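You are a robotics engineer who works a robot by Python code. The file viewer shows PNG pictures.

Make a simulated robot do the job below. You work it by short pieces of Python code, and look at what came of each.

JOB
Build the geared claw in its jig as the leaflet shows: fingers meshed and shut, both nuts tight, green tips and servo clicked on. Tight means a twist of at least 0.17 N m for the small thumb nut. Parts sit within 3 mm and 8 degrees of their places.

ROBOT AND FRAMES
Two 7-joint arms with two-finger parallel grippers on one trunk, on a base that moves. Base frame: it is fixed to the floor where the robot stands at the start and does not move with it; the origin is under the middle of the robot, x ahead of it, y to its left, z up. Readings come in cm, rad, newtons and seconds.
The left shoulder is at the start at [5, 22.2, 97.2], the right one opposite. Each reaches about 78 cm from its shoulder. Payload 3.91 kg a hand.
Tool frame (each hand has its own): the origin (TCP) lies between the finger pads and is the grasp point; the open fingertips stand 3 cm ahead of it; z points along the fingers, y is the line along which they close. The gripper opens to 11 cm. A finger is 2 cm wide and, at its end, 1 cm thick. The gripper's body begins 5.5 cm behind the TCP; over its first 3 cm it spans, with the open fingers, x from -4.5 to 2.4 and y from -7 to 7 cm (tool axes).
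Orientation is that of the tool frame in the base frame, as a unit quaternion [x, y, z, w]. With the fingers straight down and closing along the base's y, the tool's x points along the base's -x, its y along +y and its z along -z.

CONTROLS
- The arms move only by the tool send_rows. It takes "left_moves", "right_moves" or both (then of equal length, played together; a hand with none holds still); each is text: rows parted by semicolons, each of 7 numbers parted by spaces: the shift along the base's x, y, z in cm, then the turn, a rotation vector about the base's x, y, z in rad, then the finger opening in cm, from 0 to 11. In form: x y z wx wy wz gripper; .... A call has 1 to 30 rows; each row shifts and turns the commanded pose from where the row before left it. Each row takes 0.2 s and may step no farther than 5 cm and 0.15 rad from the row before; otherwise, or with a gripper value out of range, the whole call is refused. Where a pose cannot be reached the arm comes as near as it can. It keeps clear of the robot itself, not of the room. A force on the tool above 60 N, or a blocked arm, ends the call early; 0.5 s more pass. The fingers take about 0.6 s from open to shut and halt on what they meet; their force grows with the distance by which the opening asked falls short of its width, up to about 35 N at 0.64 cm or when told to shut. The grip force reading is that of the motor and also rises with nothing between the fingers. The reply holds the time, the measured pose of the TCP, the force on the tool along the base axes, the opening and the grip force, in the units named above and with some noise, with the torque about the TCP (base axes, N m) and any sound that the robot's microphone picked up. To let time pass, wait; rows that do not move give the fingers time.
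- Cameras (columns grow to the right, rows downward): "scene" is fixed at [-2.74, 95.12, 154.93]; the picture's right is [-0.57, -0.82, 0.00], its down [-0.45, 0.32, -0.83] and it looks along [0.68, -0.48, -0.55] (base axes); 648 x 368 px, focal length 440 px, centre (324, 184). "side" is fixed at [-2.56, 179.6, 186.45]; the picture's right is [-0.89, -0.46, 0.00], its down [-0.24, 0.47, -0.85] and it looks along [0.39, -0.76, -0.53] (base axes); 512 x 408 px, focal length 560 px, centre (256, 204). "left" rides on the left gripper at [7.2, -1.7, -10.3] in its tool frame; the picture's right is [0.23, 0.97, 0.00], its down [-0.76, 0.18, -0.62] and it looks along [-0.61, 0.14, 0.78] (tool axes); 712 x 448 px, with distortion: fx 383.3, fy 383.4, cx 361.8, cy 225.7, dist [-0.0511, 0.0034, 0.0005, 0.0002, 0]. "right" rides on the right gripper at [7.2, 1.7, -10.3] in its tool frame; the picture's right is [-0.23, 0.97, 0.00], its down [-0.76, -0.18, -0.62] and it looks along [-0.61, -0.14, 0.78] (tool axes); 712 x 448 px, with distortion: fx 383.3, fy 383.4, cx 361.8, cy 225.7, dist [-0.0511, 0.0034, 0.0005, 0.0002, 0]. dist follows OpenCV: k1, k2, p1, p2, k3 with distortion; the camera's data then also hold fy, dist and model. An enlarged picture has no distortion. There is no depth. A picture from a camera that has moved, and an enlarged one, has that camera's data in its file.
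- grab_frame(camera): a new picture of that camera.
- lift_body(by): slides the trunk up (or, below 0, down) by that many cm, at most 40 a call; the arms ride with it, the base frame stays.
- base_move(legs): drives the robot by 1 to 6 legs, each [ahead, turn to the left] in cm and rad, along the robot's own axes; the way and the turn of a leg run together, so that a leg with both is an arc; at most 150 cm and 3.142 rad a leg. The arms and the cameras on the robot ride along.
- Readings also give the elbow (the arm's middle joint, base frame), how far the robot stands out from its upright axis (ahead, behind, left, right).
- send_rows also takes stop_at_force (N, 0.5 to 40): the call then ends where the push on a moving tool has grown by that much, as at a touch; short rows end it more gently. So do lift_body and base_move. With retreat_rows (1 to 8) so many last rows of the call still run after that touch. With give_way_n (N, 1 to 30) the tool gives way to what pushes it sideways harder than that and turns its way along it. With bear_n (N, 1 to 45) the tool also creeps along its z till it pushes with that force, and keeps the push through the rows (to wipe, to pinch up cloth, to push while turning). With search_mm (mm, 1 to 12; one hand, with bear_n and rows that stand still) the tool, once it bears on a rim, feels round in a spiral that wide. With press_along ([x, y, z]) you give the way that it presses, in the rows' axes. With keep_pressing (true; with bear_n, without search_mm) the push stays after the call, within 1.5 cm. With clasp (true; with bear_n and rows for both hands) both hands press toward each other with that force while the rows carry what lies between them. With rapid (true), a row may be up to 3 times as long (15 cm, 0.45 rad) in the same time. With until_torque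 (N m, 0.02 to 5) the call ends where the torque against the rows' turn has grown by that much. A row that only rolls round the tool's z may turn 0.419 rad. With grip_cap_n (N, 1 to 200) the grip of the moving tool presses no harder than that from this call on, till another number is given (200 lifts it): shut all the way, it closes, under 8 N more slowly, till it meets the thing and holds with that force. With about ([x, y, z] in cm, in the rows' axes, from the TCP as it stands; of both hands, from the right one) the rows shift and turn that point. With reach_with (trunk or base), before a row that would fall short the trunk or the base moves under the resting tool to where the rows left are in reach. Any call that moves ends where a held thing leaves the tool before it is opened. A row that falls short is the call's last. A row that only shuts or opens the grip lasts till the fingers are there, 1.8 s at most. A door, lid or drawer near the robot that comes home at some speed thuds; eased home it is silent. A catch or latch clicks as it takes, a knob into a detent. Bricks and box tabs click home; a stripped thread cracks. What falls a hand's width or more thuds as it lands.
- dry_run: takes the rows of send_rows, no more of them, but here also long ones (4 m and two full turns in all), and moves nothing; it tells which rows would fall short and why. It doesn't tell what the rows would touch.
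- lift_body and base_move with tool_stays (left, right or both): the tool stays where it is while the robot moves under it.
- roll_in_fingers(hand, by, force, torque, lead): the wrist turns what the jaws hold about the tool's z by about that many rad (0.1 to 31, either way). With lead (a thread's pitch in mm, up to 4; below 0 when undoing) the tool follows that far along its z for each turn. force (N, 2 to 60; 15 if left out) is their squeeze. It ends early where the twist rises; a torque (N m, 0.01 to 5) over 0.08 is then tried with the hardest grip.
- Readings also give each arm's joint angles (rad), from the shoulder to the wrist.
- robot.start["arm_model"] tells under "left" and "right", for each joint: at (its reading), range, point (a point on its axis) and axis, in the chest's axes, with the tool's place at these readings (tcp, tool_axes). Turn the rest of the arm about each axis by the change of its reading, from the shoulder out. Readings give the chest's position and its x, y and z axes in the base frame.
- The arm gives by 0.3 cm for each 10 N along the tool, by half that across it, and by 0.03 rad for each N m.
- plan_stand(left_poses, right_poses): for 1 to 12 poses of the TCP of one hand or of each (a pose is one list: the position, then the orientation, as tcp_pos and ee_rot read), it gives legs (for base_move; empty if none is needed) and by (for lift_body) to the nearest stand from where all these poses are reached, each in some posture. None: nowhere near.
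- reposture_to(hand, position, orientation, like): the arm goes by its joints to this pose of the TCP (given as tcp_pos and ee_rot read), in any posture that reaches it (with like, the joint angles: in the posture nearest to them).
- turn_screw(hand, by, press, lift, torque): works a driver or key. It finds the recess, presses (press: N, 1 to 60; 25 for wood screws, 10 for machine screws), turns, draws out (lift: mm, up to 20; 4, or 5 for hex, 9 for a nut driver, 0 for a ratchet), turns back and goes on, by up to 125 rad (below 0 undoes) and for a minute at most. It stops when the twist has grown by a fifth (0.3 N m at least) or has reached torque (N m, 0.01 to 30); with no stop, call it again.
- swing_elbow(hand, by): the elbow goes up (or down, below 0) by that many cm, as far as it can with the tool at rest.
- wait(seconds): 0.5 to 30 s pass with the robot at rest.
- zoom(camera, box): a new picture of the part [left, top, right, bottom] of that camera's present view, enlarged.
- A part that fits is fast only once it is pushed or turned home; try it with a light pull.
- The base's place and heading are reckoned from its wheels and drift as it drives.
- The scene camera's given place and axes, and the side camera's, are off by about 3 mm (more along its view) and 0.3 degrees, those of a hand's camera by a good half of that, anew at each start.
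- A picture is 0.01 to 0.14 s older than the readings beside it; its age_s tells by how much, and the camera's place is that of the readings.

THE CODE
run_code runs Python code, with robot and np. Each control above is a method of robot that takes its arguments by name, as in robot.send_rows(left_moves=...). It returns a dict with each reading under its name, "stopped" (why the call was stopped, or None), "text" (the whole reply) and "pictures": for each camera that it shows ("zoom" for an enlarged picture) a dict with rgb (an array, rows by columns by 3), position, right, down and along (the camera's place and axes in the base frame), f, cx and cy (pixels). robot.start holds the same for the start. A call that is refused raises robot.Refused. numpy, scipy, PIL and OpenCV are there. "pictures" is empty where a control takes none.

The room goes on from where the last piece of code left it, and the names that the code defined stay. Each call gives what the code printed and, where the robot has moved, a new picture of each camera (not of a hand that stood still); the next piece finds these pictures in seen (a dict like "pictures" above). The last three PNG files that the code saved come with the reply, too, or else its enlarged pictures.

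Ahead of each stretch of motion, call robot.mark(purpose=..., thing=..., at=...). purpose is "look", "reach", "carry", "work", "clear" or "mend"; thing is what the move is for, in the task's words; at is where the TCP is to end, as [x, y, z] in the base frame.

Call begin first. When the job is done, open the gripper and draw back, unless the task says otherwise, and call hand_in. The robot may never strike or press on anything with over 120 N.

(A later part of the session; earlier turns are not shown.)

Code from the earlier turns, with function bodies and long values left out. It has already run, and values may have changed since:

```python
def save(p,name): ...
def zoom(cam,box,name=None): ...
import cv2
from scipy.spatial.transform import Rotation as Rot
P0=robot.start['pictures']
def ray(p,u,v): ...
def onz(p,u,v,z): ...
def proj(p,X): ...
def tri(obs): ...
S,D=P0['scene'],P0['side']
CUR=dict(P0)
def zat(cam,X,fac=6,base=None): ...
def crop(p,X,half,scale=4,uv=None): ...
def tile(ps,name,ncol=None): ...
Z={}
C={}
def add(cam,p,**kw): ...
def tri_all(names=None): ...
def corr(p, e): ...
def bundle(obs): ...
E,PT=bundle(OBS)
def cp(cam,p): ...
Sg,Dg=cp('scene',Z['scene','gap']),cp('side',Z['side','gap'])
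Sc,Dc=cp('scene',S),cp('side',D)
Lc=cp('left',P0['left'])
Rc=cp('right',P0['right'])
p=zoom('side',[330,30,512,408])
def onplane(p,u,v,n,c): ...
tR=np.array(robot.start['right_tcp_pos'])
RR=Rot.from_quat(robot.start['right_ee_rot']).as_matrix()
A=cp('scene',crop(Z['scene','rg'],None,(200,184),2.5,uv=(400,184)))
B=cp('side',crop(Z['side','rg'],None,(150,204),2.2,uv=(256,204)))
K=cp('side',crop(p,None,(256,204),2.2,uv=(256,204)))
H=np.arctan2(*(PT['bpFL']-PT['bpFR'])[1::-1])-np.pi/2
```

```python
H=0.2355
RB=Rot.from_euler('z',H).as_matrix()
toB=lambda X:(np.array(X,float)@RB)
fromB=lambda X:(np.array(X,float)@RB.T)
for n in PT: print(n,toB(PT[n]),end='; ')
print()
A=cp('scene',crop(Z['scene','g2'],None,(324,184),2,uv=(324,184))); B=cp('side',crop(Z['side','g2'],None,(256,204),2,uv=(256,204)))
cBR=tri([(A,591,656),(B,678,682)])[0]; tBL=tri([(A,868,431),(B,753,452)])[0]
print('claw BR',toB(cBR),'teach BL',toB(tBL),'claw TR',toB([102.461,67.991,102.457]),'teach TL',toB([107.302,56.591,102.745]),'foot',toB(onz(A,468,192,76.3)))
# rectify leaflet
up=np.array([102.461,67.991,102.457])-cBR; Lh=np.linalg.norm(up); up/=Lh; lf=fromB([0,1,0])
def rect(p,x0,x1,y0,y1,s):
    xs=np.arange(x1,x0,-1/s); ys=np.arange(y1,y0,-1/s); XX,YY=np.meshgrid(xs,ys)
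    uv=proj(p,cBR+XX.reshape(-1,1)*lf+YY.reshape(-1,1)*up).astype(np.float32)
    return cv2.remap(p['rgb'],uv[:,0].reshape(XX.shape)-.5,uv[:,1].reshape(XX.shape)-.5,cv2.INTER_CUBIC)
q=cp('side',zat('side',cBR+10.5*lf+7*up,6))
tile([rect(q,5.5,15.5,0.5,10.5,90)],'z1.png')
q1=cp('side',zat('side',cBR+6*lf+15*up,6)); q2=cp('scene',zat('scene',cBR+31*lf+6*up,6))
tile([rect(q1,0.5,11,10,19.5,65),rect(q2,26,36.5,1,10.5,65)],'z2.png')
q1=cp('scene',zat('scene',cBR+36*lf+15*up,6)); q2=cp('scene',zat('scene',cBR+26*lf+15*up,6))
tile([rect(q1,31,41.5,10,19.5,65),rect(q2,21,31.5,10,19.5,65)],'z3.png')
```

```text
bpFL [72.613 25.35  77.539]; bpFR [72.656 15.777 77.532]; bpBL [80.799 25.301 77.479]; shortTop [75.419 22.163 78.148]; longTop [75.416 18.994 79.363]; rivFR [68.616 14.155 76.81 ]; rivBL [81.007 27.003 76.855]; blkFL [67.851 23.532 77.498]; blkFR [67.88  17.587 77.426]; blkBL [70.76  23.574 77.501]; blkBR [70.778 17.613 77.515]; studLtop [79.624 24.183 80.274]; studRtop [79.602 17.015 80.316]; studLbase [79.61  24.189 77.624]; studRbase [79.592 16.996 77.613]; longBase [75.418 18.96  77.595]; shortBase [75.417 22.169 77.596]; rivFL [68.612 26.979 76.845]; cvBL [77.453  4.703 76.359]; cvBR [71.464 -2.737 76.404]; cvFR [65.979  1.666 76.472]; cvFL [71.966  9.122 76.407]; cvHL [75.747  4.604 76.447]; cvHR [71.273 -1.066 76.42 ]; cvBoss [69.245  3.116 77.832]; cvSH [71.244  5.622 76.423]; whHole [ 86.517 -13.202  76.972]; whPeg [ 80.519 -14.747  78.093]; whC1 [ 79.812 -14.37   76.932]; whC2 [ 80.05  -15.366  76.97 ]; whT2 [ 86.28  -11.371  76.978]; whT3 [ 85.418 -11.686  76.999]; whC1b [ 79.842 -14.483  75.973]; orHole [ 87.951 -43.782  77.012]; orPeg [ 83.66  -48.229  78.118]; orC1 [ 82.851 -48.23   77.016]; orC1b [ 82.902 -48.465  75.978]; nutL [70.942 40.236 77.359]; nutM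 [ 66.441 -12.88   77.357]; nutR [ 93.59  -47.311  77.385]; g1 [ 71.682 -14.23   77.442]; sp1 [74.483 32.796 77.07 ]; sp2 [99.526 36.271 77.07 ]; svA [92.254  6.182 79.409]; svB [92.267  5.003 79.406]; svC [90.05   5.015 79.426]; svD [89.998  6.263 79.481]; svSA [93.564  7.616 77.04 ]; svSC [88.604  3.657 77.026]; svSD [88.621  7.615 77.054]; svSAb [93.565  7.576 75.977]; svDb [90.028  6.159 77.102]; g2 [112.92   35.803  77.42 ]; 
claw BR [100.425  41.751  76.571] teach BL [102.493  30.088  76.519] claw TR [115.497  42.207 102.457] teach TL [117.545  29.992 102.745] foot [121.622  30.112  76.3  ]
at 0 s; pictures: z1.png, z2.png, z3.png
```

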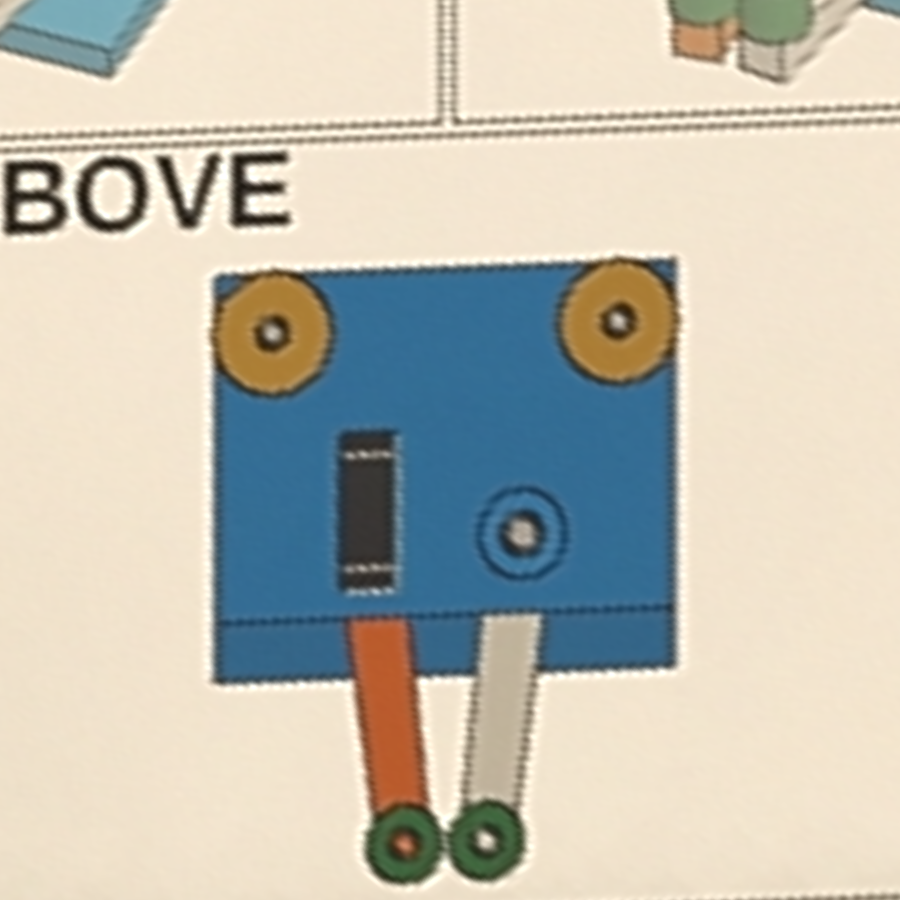

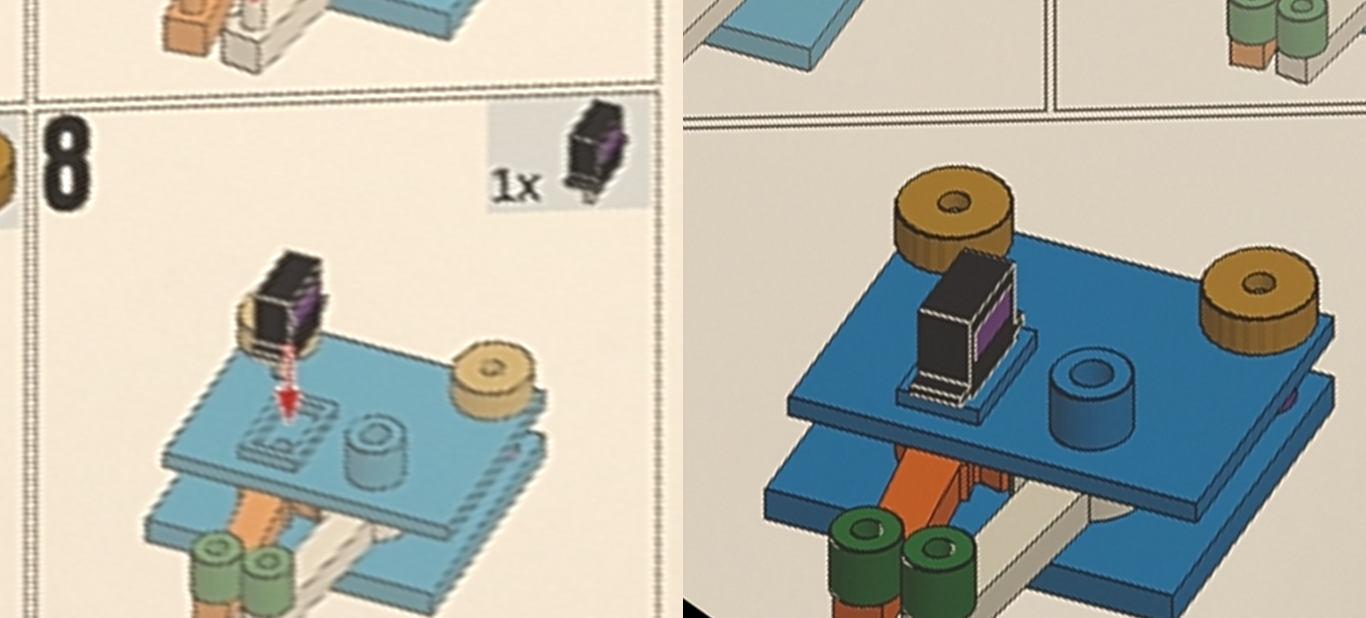

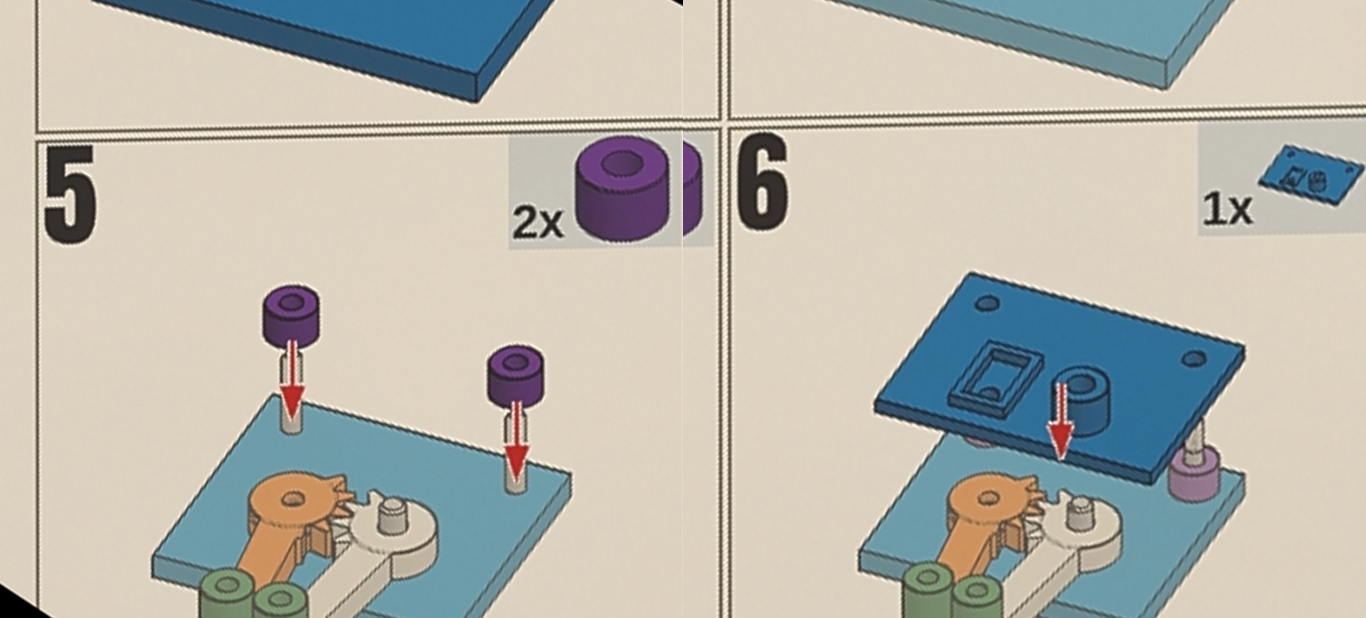

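```python
AM=robot.start['arm_model']
def rodr(a,t):
    K=np.array([[0,-a[2],a[1]],[a[2],0,-a[0]],[-a[1],a[0],0]]); return np.eye(3)+np.sin(t)*K+(1-np.cos(t))*K@K
AMn={h:dict(at=np.array(m['at']),rg=np.array(m['range']),pt=np.array(m['point']),ax=np.array(m['axis'])/np.linalg.norm(m['axis'],axis=1)[:,None],tcp=np.array(m['tcp']),T=np.array(m['tool_axes']).T) for h,m in AM.items()}
def fk(h,q):
    m=AMn[h]; R=np.eye(3); t=np.zeros(3); pts=[];axs=[]
    for i in range(7):
        pts.append(R@m['pt'][i]+t); axs.append(R@m['ax'][i])
        Ri=rodr(m['ax'][i],q[i]-m['at'][i]); t=t+R@(m['pt'][i]-Ri@m['pt'][i]); R=R@Ri
    return R@m['tcp']+t,R@m['T'],np.array(pts),np.array(axs)
def ik(h,pos,R,q0,it=80,null=0.1):
    m=AMn[h]; q=np.array(q0,float); lo,hi=m['rg'].T; mid=(lo+hi)/2; hr=(hi-lo)/2
    for k in range(it):
        p,Rq,pts,axs=fk(h,q)
        e=np.r_[(pos-p)/30,Rot.from_matrix(R@Rq.T).as_rotvec()]
        Jm=np.vstack([np.cross(axs,p-pts).T/30,axs.T])
        Ji=Jm.T@np.linalg.inv(Jm@Jm.T+1e-4*np.eye(6))
        g=-((q-mid)/hr)**7/hr*4
        dq=Ji@e+(np.eye(7)-Ji@Jm)@g*(null if k<it-8 else 0)
        dq*=min(1,0.25/np.abs(dq).max()); q=np.clip(q+dq,lo,hi)
    p,Rq,pts,axs=fk(h,q)
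    err=np.linalg.norm(pos-p)+30*np.linalg.norm(Rot.from_matrix(R@Rq.T).as_rotvec())
    return q,err,np.minimum(q-lo,hi-q),pts
DOWN=np.diag([-1.,1,-1])
def ori(yaw,tilt=0):  # in the bench frame; tilt leans the fingers toward the yaw's forward direction
    return Rot.from_euler('z',yaw).as_matrix()@Rot.from_euler('y',-tilt).as_matrix()@DOWN
d=np.radians
tasks=[('right','orange',[86,-45.8,79.2],d(46),0),('right','orange pl',[72.5,21.8,81],d(7),0),('right','white',[83.6,-13.9,79.2],d(14.4),0),('right','g1',[71.7,-14.2,79.2],d(60),0),('right','g1 pl',[69.3,19.7,82],d(90),0),('right','cover',[69.2,3.1,79.7],d(-39),0),('right','cover pl',[75.4,19,83],0,0),('right','nutM',[66.4,-12.9,79.3],d(40),0),('right','nutM pl',[79.6,17,83],d(40),0),('right','servo',[91.1,5.6,81],0,0),('right','servo pl',[76,22.2,83],0,0),
('left','g2',[112,35.9,79.2],0,d(35)),('left','g2 pl',[68.4,21.5,82],0,d(35)),('left','g2 pl90',[69.3,22.3,82],d(-90),d(35)),('left','sp2',[99.5,36.3,79.2],0,0),('left','sp1',[74.5,32.8,79.2],0,0),('left','nutL',[70.9,40.2,79.3],d(-30),0),('left','studL',[79.6,24.2,83],d(-30),0)]
for st in [(43,8,97.2),(43,8,107),(43,4,112)]:
    print(st)
    for h,n,X,yw,tl in tasks:
        q,err,mg,pts=ik(h,np.array(X)-st,ori(yw,tl),AMn[h]['at'])
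        print(' ',h,n,'err %.2f'%err,'margin %.2f j%d'%(mg.min(),mg.argmin()+1),np.round(q,2),'elbow',np.round(pts[3]+st,0))
```

```text
(43, 8, 97.2)
  right orange err 29.59 margin 0.00 j7 [ 1.66  1.32 -1.66  1.28 -1.55  1.58 -3.  ] elbow [ 57. -43.  98.]
  right orange pl err 0.00 margin 0.21 j2 [ 1.82 -0.19 -1.68  1.6  -1.32  1.41 -1.5 ] elbow [ 76.  -7. 104.]
  right white err 0.00 margin 0.52 j6 [ 1.76  0.95 -1.77  1.97 -1.49  1.49 -2.38] elbow [ 67. -37. 100.]
  right g1 err 0.00 margin 0.07 j4 [ 1.73  1.18 -1.7   2.45 -1.52  1.54 -2.93] elbow [ 61. -41.  99.]
  right g1 pl err 0.00 margin 0.18 j7 [ 1.79 -0.14 -1.6   1.77 -1.37  1.47 -2.82] elbow [ 77.  -8. 103.]
  right cover err 0.00 margin 0.21 j4 [ 1.89  0.41 -1.79  2.31 -1.4   1.31 -0.62] elbow [ 75. -24. 106.]
  right cover pl err 0.00 margin 0.31 j2 [ 1.89 -0.09 -1.71  1.62 -1.25  1.4  -1.48] elbow [ 76. -10. 106.]
  right nutM err 7.58 margin 0.00 j4 [ 1.77  1.21 -1.71  2.51 -1.5   1.53 -2.41] elbow [ 60. -41.  99.]
  right nutM pl err 0.00 margin 0.38 j2 [ 1.85 -0.02 -1.7   1.55 -1.29  1.45 -2.3 ] elbow [ 77. -12. 105.]
  right servo err 0.00 margin 0.56 j6 [ 1.78  0.24 -1.78  1.39 -1.34  1.45 -2.02] elbow [ 77. -19. 103.]
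  right servo pl err 0.00 margin 0.21 j2 [ 1.86 -0.2  -1.68  1.47 -1.27  1.44 -1.52] elbow [ 76.  -6. 105.]
  left g2 err 0.00 margin 0.95 j4 [ 1.48  0.59 -1.48  0.99  1.22 -1.01  0.47] elbow [74. 45. 95.]
  left g2 pl err 22.24 margin 0.00 j4 [ 2.05  0.69 -1.89  2.51  1.15 -1.57  2.21] elbow [ 70.  48. 108.]
  left g2 pl90 err 1.04 margin 0.00 j4 [ 1.45  1.36 -1.43  2.51  1.84 -1.05 -0.47] elbow [56. 59. 96.]
  left sp2 err 0.00 margin 0.49 j6 [ 1.67  0.66 -1.73  1.11  1.68 -1.52  0.44] elbow [73. 47. 99.]
  left sp1 err 0.00 margin 0.18 j4 [ 1.75  1.23 -1.72  2.34  1.62 -1.54  1.1 ] elbow [60. 58. 99.]
  left nutL err 0.00 margin 0.11 j4 [ 1.56  1.57 -1.51  2.4   1.61 -1.6   0.3 ] elbow [50. 60. 97.]
  left studL err 0.00 margin 0.41 j4 [ 1.9   0.83 -1.78  2.1   1.78 -1.49  0.72] elbow [ 69.  51. 104.]
(43, 8, 107)
  right orange err 30.02 margin 0.00 j7 [ 1.38  1.28 -1.63  1.23 -1.54  1.33 -3.  ] elbow [ 58. -42. 105.]
  right orange pl err 0.00 margin 0.20 j2 [ 1.48 -0.2  -1.73  1.58 -1.66  1.43 -1.48] elbow [ 77.  -6. 104.]
  right white err 0.00 margin 0.58 j4 [ 1.47  0.93 -1.75  1.93 -1.72  1.35 -2.37] elbow [ 67. -37. 105.]
  right g1 err 0.00 margin 0.10 j7 [ 1.51  1.14 -1.89  2.39 -1.87  1.34 -2.9 ] elbow [ 62. -40. 105.]
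  right g1 pl err 0.00 margin 0.21 j7 [ 1.56 -0.16 -1.76  1.75 -1.62  1.39 -2.79] elbow [ 77.  -8. 106.]
  right cover err 0.00 margin 0.25 j4 [ 1.55  0.4  -1.88  2.26 -1.79  1.34 -0.57] elbow [ 76. -24. 106.]
  right cover pl err 0.00 margin 0.30 j2 [ 1.59 -0.1  -1.75  1.62 -1.56  1.39 -1.43] elbow [ 77.  -9. 107.]
  right nutM err 3.56 margin 0.00 j4 [ 1.35  1.17 -1.8   2.51 -1.99  1.42 -2.39] elbow [ 61. -41. 104.]
  right nutM pl err 0.00 margin 0.37 j2 [ 1.59 -0.03 -1.75  1.55 -1.55  1.39 -2.27] elbow [ 78. -11. 107.]
  right servo err 0.00 margin 0.63 j2 [ 1.54  0.23 -1.76  1.37 -1.56  1.37 -2.01] elbow [ 77. -19. 106.]
  right servo pl err 0.00 margin 0.20 j2 [ 1.55 -0.2  -1.71  1.47 -1.58  1.43 -1.47] elbow [ 77.  -6. 106.]
  left g2 err 0.00 margin 0.84 j4 [ 1.31  0.53 -1.49  0.87  1.16 -0.82  0.47] elbow [ 74.  44. 100.]
  left g2 pl err 14.45 margin 0.00 j4 [ 1.37  0.66 -2.06  2.51  0.42 -1.84  2.11] elbow [ 72.  47. 101.]
  left g2 pl90 err 0.00 margin 0.06 j4 [ 1.12  1.32 -1.54  2.46  1.49 -0.86 -0.53] elbow [ 57.  59. 103.]
  left sp2 err 0.00 margin 0.61 j6 [ 1.43  0.63 -1.63  1.06  1.54 -1.39  0.43] elbow [ 73.  46. 103.]
  left sp1 err 0.00 margin 0.23 j4 [ 1.34  1.2  -1.67  2.28  1.3  -1.39  1.11] elbow [ 60.  57. 104.]
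  left nutL err 0.00 margin 0.17 j4 [ 1.22  1.53 -1.59  2.34  1.3  -1.32  0.33] elbow [ 51.  60. 106.]
  left studL err 0.00 margin 0.41 j4 [ 1.57  0.83 -1.75  2.1   1.48 -1.42  0.76] elbow [ 70.  51. 107.]
(43, 4, 112)
  right orange err 26.15 margin 0.00 j7 [ 1.3   1.24 -1.68  1.31 -1.56  1.2  -3.  ] elbow [ 59. -46. 109.]
  right orange pl err 0.00 margin 0.08 j2 [ 1.26 -0.32 -1.7   1.34 -1.86  1.48 -1.57] elbow [ 74.  -7. 103.]
  right white err 0.00 margin 0.66 j4 [ 1.36  0.78 -1.77  1.85 -1.82  1.28 -2.27] elbow [ 70. -38. 107.]
  right g1 err 0.00 margin 0.22 j4 [ 1.4   0.93 -1.97  2.29 -2.02  1.25 -2.73] elbow [ 67. -41. 108.]
  right g1 pl err 0.00 margin 0.12 j2 [ 1.37 -0.28 -1.78  1.54 -1.76  1.41 -2.86] elbow [ 75.  -8. 106.]
  right cover err 0.00 margin 0.42 j4 [ 1.39  0.25 -1.91  2.09 -1.92  1.34 -0.55] elbow [ 77. -24. 106.]
  right cover pl err 0.00 margin 0.17 j2 [ 1.37 -0.23 -1.72  1.4  -1.74  1.44 -1.48] elbow [ 76. -10. 106.]
  right nutM err 0.00 margin 0.06 j4 [ 1.22  0.93 -1.87  2.45 -2.17  1.38 -2.23] elbow [ 66. -41. 105.]
  right nutM pl err 0.00 margin 0.23 j2 [ 1.41 -0.17 -1.73  1.34 -1.7   1.4  -2.31] elbow [ 77. -11. 107.]
  right servo err 0.00 margin 0.49 j2 [ 1.41  0.09 -1.74  1.19 -1.66  1.34 -2.01] elbow [ 77. -19. 107.]
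  right servo pl err 0.00 margin 0.06 j2 [ 1.33 -0.34 -1.68  1.23 -1.77  1.47 -1.55] elbow [ 75.  -6. 105.]
  left g2 err 0.00 margin 0.63 j4 [ 1.22  0.5  -1.46  0.66  1.28 -0.69  0.26] elbow [ 74.  39. 103.]
  left g2 pl err 10.19 margin 0.00 j4 [ 0.68  1.03 -1.67  2.51 -0.02 -1.64  1.62] elbow [59. 51. 99.]
  left g2 pl90 err 0.00 margin 0.18 j4 [ 0.98  1.4  -1.57  2.34  1.53 -0.75 -0.81] elbow [ 54.  55. 108.]
  left sp2 err 0.00 margin 0.69 j6 [ 1.31  0.64 -1.57  0.92  1.5  -1.32  0.29] elbow [ 72.  42. 106.]
  left sp1 err 0.00 margin 0.33 j4 [ 1.13  1.28 -1.62  2.18  1.19 -1.27  0.96] elbow [ 57.  54. 107.]
  left nutL err 0.00 margin 0.31 j4 [ 1.06  1.55 -1.6   2.2   1.23 -1.15  0.2 ] elbow [ 50.  56. 111.]
  left studL err 0.00 margin 0.44 j4 [ 1.37  0.95 -1.7   2.08  1.33 -1.38  0.64] elbow [ 67.  49. 108.]
at 0 s; pictures: none, as the robot has not moved
```

```python
tasks=[('right','orange',[86,-45.8,79.2],d(-134),0),('right','orange pl',[72.5,21.8,81],d(-173),0),('right','white',[83.6,-13.9,79.2],d(-165.6),0),('right','white pl',[72.5,19.4,81],d(-187),0),('right','g1',[71.7,-14.2,79.2],d(-120),0),('right','g1 up',[71.7,-14.2,86],d(-120),0),('right','g1 pl',[69.3,19.7,82],d(-90),0),('right','cover',[69.2,3.1,79.7],d(-39),0),('right','cover up',[69.2,3.1,86],d(-39),0),('right','cover pl',[75.4,19,83],0,0),('right','nutM',[66.4,-12.9,79.3],d(-90),0),('right','nutM up',[68,-12,84],d(-90),0),('right','nutM pl',[79.6,17,83],d(-90),0),('right','servo',[91.1,5.6,81],0,0),('right','servo pl',[76,22.2,83],0,0),
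('left','g2',[111.7,35.9,79.1],0,d(40)),('left','g2 pl90',[69.3,22.6,82],d(-90),d(40)),('left','g2 pl90 up',[69.3,22.6,86],d(-90),d(40)),('left','sp2',[99.5,36.3,79.2],0,0),('left','sp1',[74.5,32.8,79.2],0,0),('left','nutL',[70.9,40.2,79.3],d(-30),0),('left','nutL up',[70.9,40.2,86],d(-30),0),('left','studL',[79.6,24.2,83],d(-30),0),('left','studR',[79.6,17,83],d(-30),0)]
for st in [(42,7,110),(42,6,107),(41,6,110)]:
    print(st); qp={h:AMn[h]['at'].copy() for h in AMn}; qp['right'][6]=0
    for h,n,X,yw,tl in tasks:
        q,err,mg,pts=ik(h,np.array(X)-st,ori(yw,tl),qp[h]); qp[h]=q
        print(' ',h,n,'err %.2f'%err,'margin %.2f j%d'%(mg.min(),mg.argmin()+1),np.round(q,2),'elbow',np.round(pts[3]+st,0))
def pose7(X,R): return [float(x) for x in np.r_[fromB(X),Rot.from_matrix(RB@R).as_quat()]]
r=robot.plan_stand(left_poses=[pose7(X,ori(yw,tl)) for h,n,X,yw,tl in tasks if h=='left' and 'up' not in n][:6],right_poses=[pose7(X,ori(yw,tl)) for h,n,X,yw,tl in tasks if h=='right' and n in ('orange','orange pl','white','g1','cover','nutM')])
print(r['text'])
```

```text
(42, 7, 110)
  right orange err 0.00 margin 0.74 j6 [ 1.3   1.22 -1.61  1.18 -1.54  1.27 -0.85] elbow [ 59. -42. 107.]
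  right orange pl err 0.00 margin 0.18 j2 [ 1.36 -0.22 -1.72  1.47 -1.76  1.45  1.6 ] elbow [ 75.  -7. 104.]
  right white err 0.00 margin 0.66 j4 [ 1.36  0.87 -1.7   1.85 -1.79  1.33  0.77] elbow [ 67. -37. 105.]
  right white pl err 0.00 margin 0.26 j2 [ 1.39 -0.15 -1.74  1.58 -1.75  1.43  1.87] elbow [ 76.  -9. 104.]
  right g1 err 0.00 margin 0.21 j4 [ 1.27  1.08 -1.73  2.31 -1.97  1.36  0.24] elbow [ 62. -41. 105.]
  right g1 up err 0.00 margin 0.12 j4 [ 1.49  1.12 -1.7   2.39 -1.74  1.46  0.24] elbow [ 62. -41. 109.]
  right g1 pl err 0.00 margin 0.23 j2 [ 1.42 -0.17 -1.75  1.66 -1.74  1.44  0.29] elbow [ 76.  -8. 105.]
  right cover err 0.00 margin 0.34 j4 [ 1.43  0.38 -1.87  2.17 -1.89  1.36 -0.61] elbow [ 75. -24. 105.]
  right cover up err 0.00 margin 0.28 j4 [ 1.64  0.38 -1.82  2.24 -1.66  1.35 -0.6 ] elbow [ 75. -24. 111.]
  right cover pl err 0.00 margin 0.27 j2 [ 1.47 -0.13 -1.74  1.52 -1.66  1.41 -1.48] elbow [ 76.  -9. 107.]
  right nutM err 0.00 margin 0.03 j4 [ 1.19  1.09 -1.74  2.48 -2.09  1.41 -0.12] elbow [ 61. -41. 104.]
  right nutM up err 0.00 margin 0.02 j4 [ 1.4   1.06 -1.73  2.5  -1.87  1.46 -0.11] elbow [ 63. -40. 107.]
  right nutM pl err 0.00 margin 0.33 j2 [ 1.48 -0.07 -1.74  1.45 -1.64  1.4  -0.04] elbow [ 76. -11. 107.]
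  right servo err 0.00 margin 0.58 j2 [ 1.45  0.17 -1.74  1.25 -1.62  1.36 -2.05] elbow [ 76. -18. 106.]
  right servo pl err 0.00 margin 0.17 j2 [ 1.43 -0.23 -1.7   1.36 -1.68  1.44 -1.53] elbow [ 75.  -6. 106.]
  left g2 err 0.00 margin 0.78 j4 [ 1.24  0.52 -1.49  0.81  1.1  -0.66  0.49] elbow [ 72.  42. 101.]
  left g2 pl90 err 0.00 margin 0.18 j4 [ 0.96  1.35 -1.5   2.34  1.6  -0.73 -0.8 ] elbow [ 54.  58. 105.]
  left g2 pl90 up err 0.00 margin 0.11 j4 [ 0.96  1.39 -1.35  2.4   1.68 -0.83 -0.75] elbow [ 53.  58. 106.]
  left sp2 err 0.00 margin 0.61 j6 [ 1.31  0.58 -1.49  0.92  1.44 -1.39  0.34] elbow [ 72.  44. 104.]
  left sp1 err 0.00 margin 0.31 j4 [ 1.15  1.19 -1.55  2.2   1.22 -1.37  1.04] elbow [ 59.  56. 105.]
  left nutL err 0.00 margin 0.26 j4 [ 1.02  1.49 -1.47  2.25  1.24 -1.26  0.29] elbow [ 51.  59. 108.]
  left nutL up err 0.00 margin 0.18 j4 [ 1.1   1.55 -1.3   2.33  1.42 -1.43  0.26] elbow [ 49.  59. 109.]
  left studL err 0.00 margin 0.47 j4 [ 1.4   0.85 -1.66  2.05  1.37 -1.43  0.69] elbow [ 68.  50. 106.]
  left studR err 0.00 margin 0.54 j4 [ 1.48  0.6  -1.74  1.97  1.41 -1.4   0.86] elbow [ 72.  44. 107.]
(42, 6, 107)
  right orange err 0.00 margin 0.67 j6 [ 1.39  1.25 -1.62  1.26 -1.56  1.34 -0.8 ] elbow [ 58. -44. 105.]
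  right orange pl err 0.00 margin 0.14 j2 [ 1.45 -0.26 -1.7   1.46 -1.67  1.46  1.61] elbow [ 75.  -7. 103.]
  right white err 0.00 margin 0.63 j4 [ 1.46  0.85 -1.72  1.88 -1.72  1.37  0.8 ] elbow [ 68. -37. 104.]
  right white pl err 0.00 margin 0.22 j2 [ 1.48 -0.18 -1.72  1.56 -1.66  1.43  1.88] elbow [ 76.  -9. 104.]
  right g1 err 0.00 margin 0.16 j4 [ 1.39  1.06 -1.75  2.35 -1.87  1.4   0.28] elbow [ 63. -41. 104.]
  right g1 up err 0.00 margin 0.11 j4 [ 1.64  1.08 -1.73  2.4  -1.62  1.48  0.28] elbow [ 63. -42. 108.]
  right g1 pl err 0.00 margin 0.19 j2 [ 1.51 -0.21 -1.72  1.65 -1.64  1.44  0.29] elbow [ 76.  -8. 105.]
  right cover err 0.00 margin 0.33 j4 [ 1.53  0.34 -1.85  2.18 -1.77  1.35 -0.59] elbow [ 76. -24. 105.]
  right cover up err 0.00 margin 0.29 j4 [ 1.75  0.34 -1.8   2.23 -1.54  1.34 -0.6 ] elbow [ 75. -24. 112.]
  right cover pl err 0.00 margin 0.24 j2 [ 1.56 -0.16 -1.72  1.5  -1.57  1.42 -1.48] elbow [ 76. -10. 106.]
  right nutM err 0.93 margin 0.00 j4 [ 1.34  1.06 -1.77  2.51 -1.97  1.44 -0.06] elbow [ 63. -41. 103.]
  right nutM up err 0.30 margin 0.00 j4 [ 1.56  1.01 -1.76  2.51 -1.73  1.46 -0.06] elbow [ 64. -40. 106.]
  right nutM pl err 0.00 margin 0.30 j2 [ 1.56 -0.1  -1.73  1.43 -1.56  1.41 -0.04] elbow [ 76. -11. 106.]
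  right servo err 0.00 margin 0.56 j2 [ 1.52  0.15 -1.74  1.26 -1.56  1.39 -2.03] elbow [ 77. -19. 105.]
  right servo pl err 0.00 margin 0.14 j2 [ 1.52 -0.27 -1.69  1.34 -1.6   1.46 -1.53] elbow [ 75.  -6. 105.]
  left g2 err 0.00 margin 0.84 j4 [ 1.28  0.57 -1.48  0.88  1.12 -0.72  0.48] elbow [ 72.  43. 100.]
  left g2 pl90 err 0.00 margin 0.13 j4 [ 1.02  1.42 -1.46  2.38  1.71 -0.79 -0.83] elbow [ 53.  57. 104.]
  left g2 pl90 up err 0.00 margin 0.08 j4 [ 1.04  1.45 -1.31  2.43  1.8  -0.89 -0.78] elbow [ 52.  58. 105.]
  left sp2 err 0.00 margin 0.58 j6 [ 1.39  0.62 -1.53  0.96  1.48 -1.43  0.34] elbow [ 72.  44. 102.]
  left sp1 err 0.00 margin 0.28 j4 [ 1.26  1.25 -1.57  2.24  1.31 -1.4   1.01] elbow [ 58.  56. 104.]
  left nutL err 0.00 margin 0.23 j4 [ 1.12  1.55 -1.46  2.28  1.33 -1.32  0.24] elbow [ 49.  58. 106.]
  left nutL up err 0.00 margin 0.18 j4 [ 1.17  1.6  -1.26  2.33  1.52 -1.5   0.21] elbow [ 48.  58. 107.]
  left studL err 0.00 margin 0.44 j4 [ 1.51  0.89 -1.68  2.08  1.46 -1.46  0.67] elbow [ 67.  50. 106.]
  left studR err 0.00 margin 0.51 j4 [ 1.58  0.64 -1.75  2.01  1.5  -1.41  0.85] elbow [ 72.  44. 107.]
(41, 6, 110)
  right orange err 0.00 margin 0.73 j6 [ 1.31  1.19 -1.61  1.16 -1.55  1.27 -0.83] elbow [ 59. -43. 107.]
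  right orange pl err 0.00 margin 0.15 j2 [ 1.35 -0.25 -1.71  1.4  -1.76  1.46  1.56] elbow [ 74.  -7. 104.]
  right white err 0.00 margin 0.67 j6 [ 1.37  0.82 -1.7   1.8  -1.77  1.33  0.77] elbow [ 67. -37. 105.]
  right white pl err 0.00 margin 0.23 j2 [ 1.38 -0.18 -1.73  1.5  -1.75  1.43  1.83] elbow [ 74.  -9. 104.]
  right g1 err 0.00 margin 0.24 j4 [ 1.29  1.03 -1.74  2.27 -1.95  1.36  0.25] elbow [ 62. -41. 105.]
  right g1 up err 0.00 margin 0.16 j4 [ 1.51  1.06 -1.72  2.35 -1.73  1.45  0.26] elbow [ 62. -41. 109.]
  right g1 pl err 0.00 margin 0.20 j2 [ 1.41 -0.2  -1.74  1.6  -1.74  1.44  0.25] elbow [ 74.  -8. 105.]
  right cover err 0.00 margin 0.40 j4 [ 1.43  0.35 -1.86  2.12 -1.86  1.35 -0.64] elbow [ 74. -24. 105.]
  right cover up err 0.00 margin 0.33 j4 [ 1.64  0.35 -1.82  2.18 -1.65  1.35 -0.63] elbow [ 75. -25. 111.]
  right cover pl err 0.00 margin 0.24 j2 [ 1.46 -0.16 -1.73  1.45 -1.66  1.42 -1.52] elbow [ 75. -10. 107.]
  right nutM err 0.00 margin 0.07 j4 [ 1.22  1.04 -1.75  2.45 -2.06  1.41 -0.1 ] elbow [ 62. -41. 104.]
  right nutM up err 0.00 margin 0.06 j4 [ 1.43  1.   -1.74  2.46 -1.85  1.45 -0.09] elbow [ 63. -40. 107.]
  right nutM pl err 0.00 margin 0.30 j2 [ 1.47 -0.11 -1.73  1.37 -1.64  1.41 -0.08] elbow [ 75. -11. 107.]
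  right servo err 0.00 margin 0.53 j2 [ 1.45  0.12 -1.73  1.17 -1.62  1.36 -2.08] elbow [ 76. -18. 106.]
  right servo pl err 0.00 margin 0.13 j2 [ 1.42 -0.27 -1.69  1.28 -1.69  1.45 -1.58] elbow [ 74.  -6. 106.]
  left g2 err 0.00 margin 0.66 j4 [ 1.24  0.47 -1.47  0.69  1.19 -0.64  0.36] elbow [ 72.  40. 101.]
  left g2 pl90 err 0.00 margin 0.22 j4 [ 0.96  1.36 -1.48  2.3   1.67 -0.75 -0.87] elbow [ 53.  57. 105.]
  left g2 pl90 up err 0.00 margin 0.15 j4 [ 0.96  1.4  -1.33  2.36  1.74 -0.85 -0.82] elbow [ 52.  57. 106.]
  left sp2 err 0.00 margin 0.61 j6 [ 1.31  0.54 -1.47  0.81  1.43 -1.4   0.27] elbow [ 72.  42. 103.]
  left sp1 err 0.00 margin 0.35 j4 [ 1.15  1.2  -1.54  2.16  1.24 -1.36  0.99] elbow [ 58.  55. 105.]
  left nutL err 0.00 margin 0.31 j4 [ 1.02  1.48 -1.46  2.21  1.27 -1.25  0.24] elbow [ 50.  58. 108.]
  left nutL up err 0.00 margin 0.23 j4 [ 1.11  1.55 -1.3   2.28  1.44 -1.43  0.22] elbow [ 49.  58. 109.]
  left studL err 0.00 margin 0.50 j4 [ 1.4   0.86 -1.65  2.01  1.38 -1.43  0.64] elbow [ 67.  50. 106.]
  left studR err 0.00 margin 0.57 j4 [ 1.48  0.63 -1.73  1.94  1.42 -1.4   0.81] elbow [ 71.  44. 107.]
legs: [[0.0, 0.321], [47.43, 0.0], [0.0, -0.059]]
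by: -20.0
at 0 s; pictures: scene, side
```

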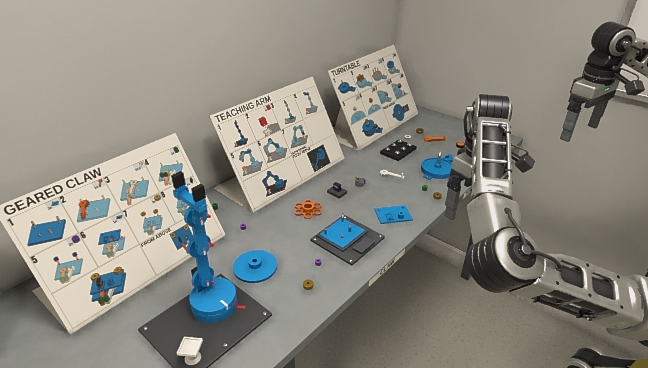

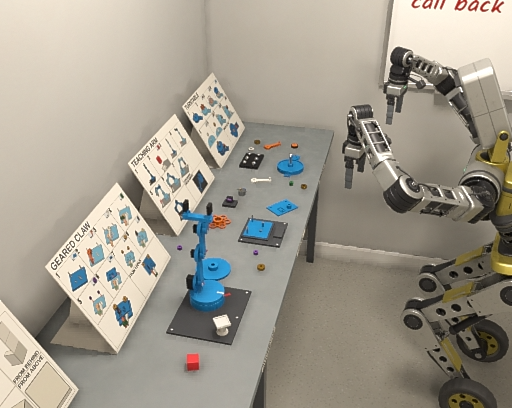

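```python
robot.mark(purpose='reach',thing='orange geared finger',at=[float(x) for x in fromB([86,-45.8,79.2])])
r=robot.lift_body(by=13); print(r['text'])
p=zoom('side',[330,0,512,408]); save(crop(p,None,(256,204),2.2,uv=(256,204)),'z3.png')
K=cp('side',crop(p,None,(256,204),2.2,uv=(256,204)))
```

```text
time_s: 2.2
left_tcp_pos: [41.27, 26.58, 114.68]
left_ee_rot: [-0.001, 1.0, 0.0, 0.0]
left_force: [-0.2, 0.0, 0.1]
left_torque: [-0.03, -0.01, 0.03]
left_grip_width: 11.0
left_finger_force: 0.1
left_joint angles: [2.114, 0.894, -1.531, 1.614, 1.958, -2.007, 0.817]
left_elbow: [22.35, 43.99, 120.82]
right_tcp_pos: [39.43, -8.25, 122.85]
right_ee_rot: [0.0, 1.0, 0.0, 0.0]
right_force: [0.4, -0.3, 0.0]
right_torque: [0.0, 0.01, -0.02]
right_grip_width: 11.0
right_finger_force: 0.1
right_joint angles: [2.262, 0.356, -1.492, 1.319, -0.976, 2.007, -2.016]
right_elbow: [27.02, -30.81, 128.59]
trunk travel left (down, up): [-34.4, 13.8]
robot x, y, heading: [0.01, -0.17, 0.004]
stands out: [46.1, 29.3, 50.5, 37.2]
chest position: [-0.01, -0.0, 110.32]
chest axes: [[1.0, 0.0, -0.0001], [0.0, 1.0, 0.0], [0.0001, 0.0, 1.0]]
at 2 s; pictures: scene, right, left, side, z3.png
```

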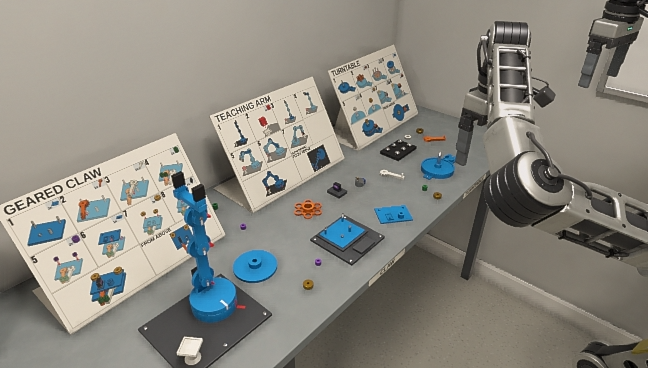

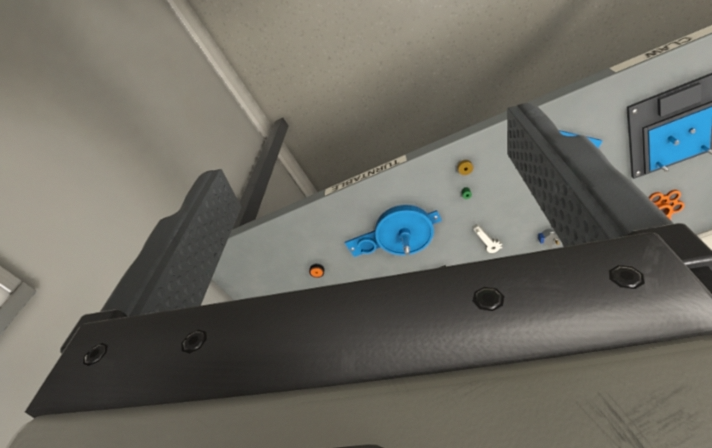

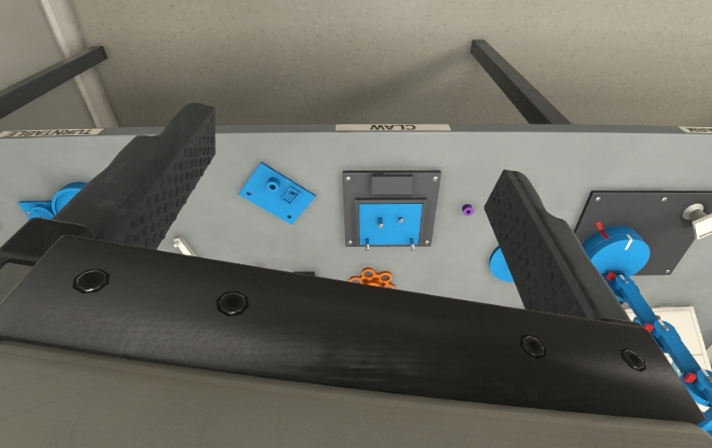

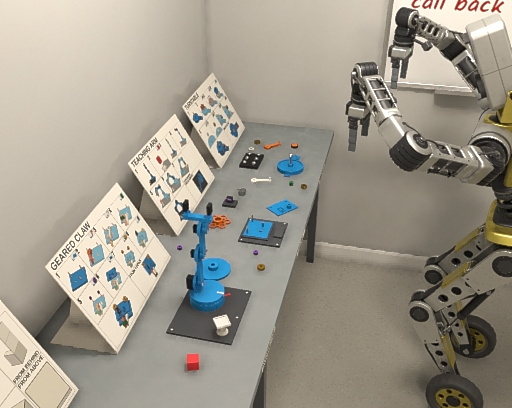

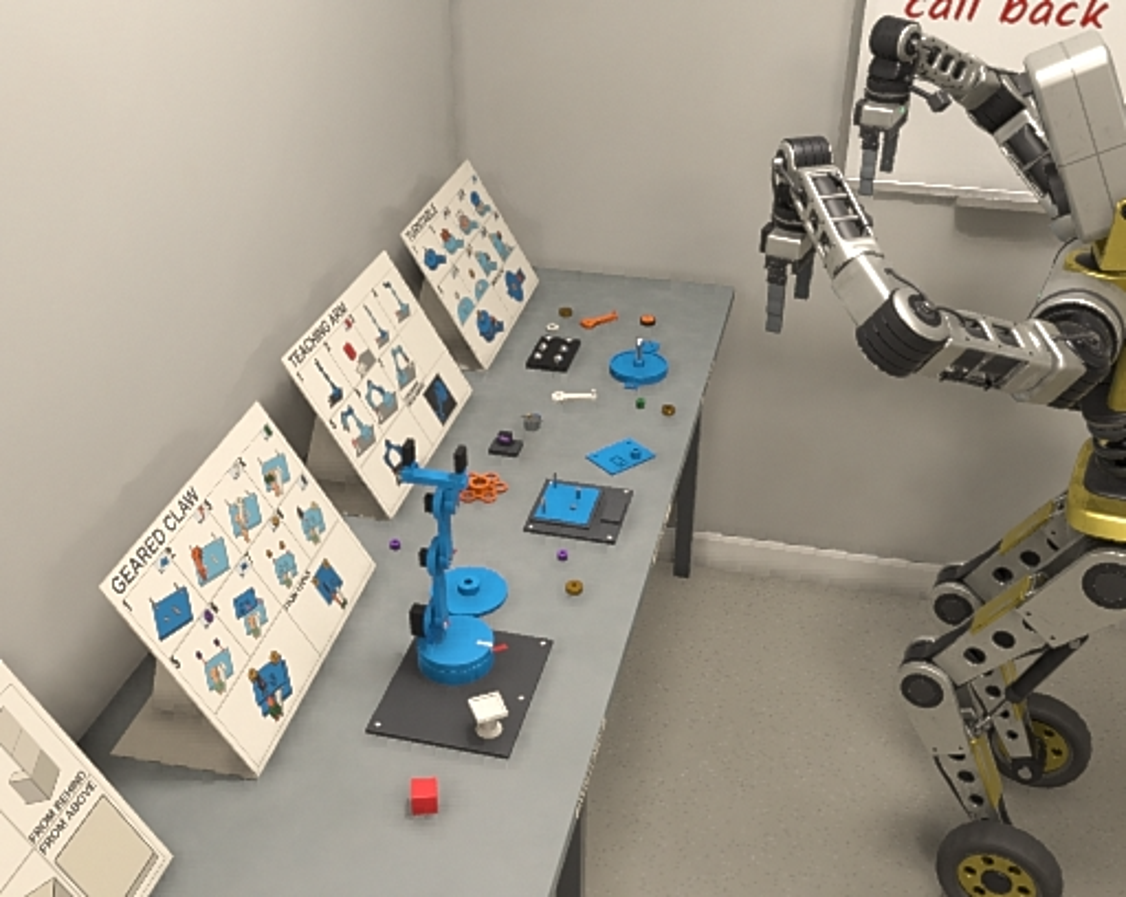

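```python
CUR.update(seen)
for i in range(3):
    r=robot.grab_frame(camera='left'); print(r.keys() if i==0 else '', r['pictures']['left']['position'],r['pictures']['left']['along'])
print(r['text'])
Z['left','jig2']=zat('left',[69.5,37.8,77.5],6); C['left','jig2']=crop(Z['left','jig2'],None,(280,224),2.2,uv=(356,224)); save(C['left','jig2'],'z1.png')
Z['right','wh2']=zat('right',[84.5,6,77],6); C['right','wh2']=crop(Z['right','wh2'],[84.5,6,77],(140,130),4); save(C['right','wh2'],'z2.png')
Z['right','jig2']=zat('right',[69.5,37.8,77.5],6); C['right','jig2']=crop(Z['right','jig2'],None,(280,224),2.2,uv=(432,224)); save(C['right','jig2'],'z3.png')
```

```text
dict_keys(['stopped', 'text', 'taken', 'pictures']) [ 33.91  25.16 124.88] [ 0.607  0.143 -0.782]
 [ 33.91  25.16 124.88] [ 0.607  0.143 -0.782]
 [ 33.91  25.16 124.88] [ 0.607  0.143 -0.782]
taken
at 2 s; pictures: z1.png, z2.png, z3.png
```

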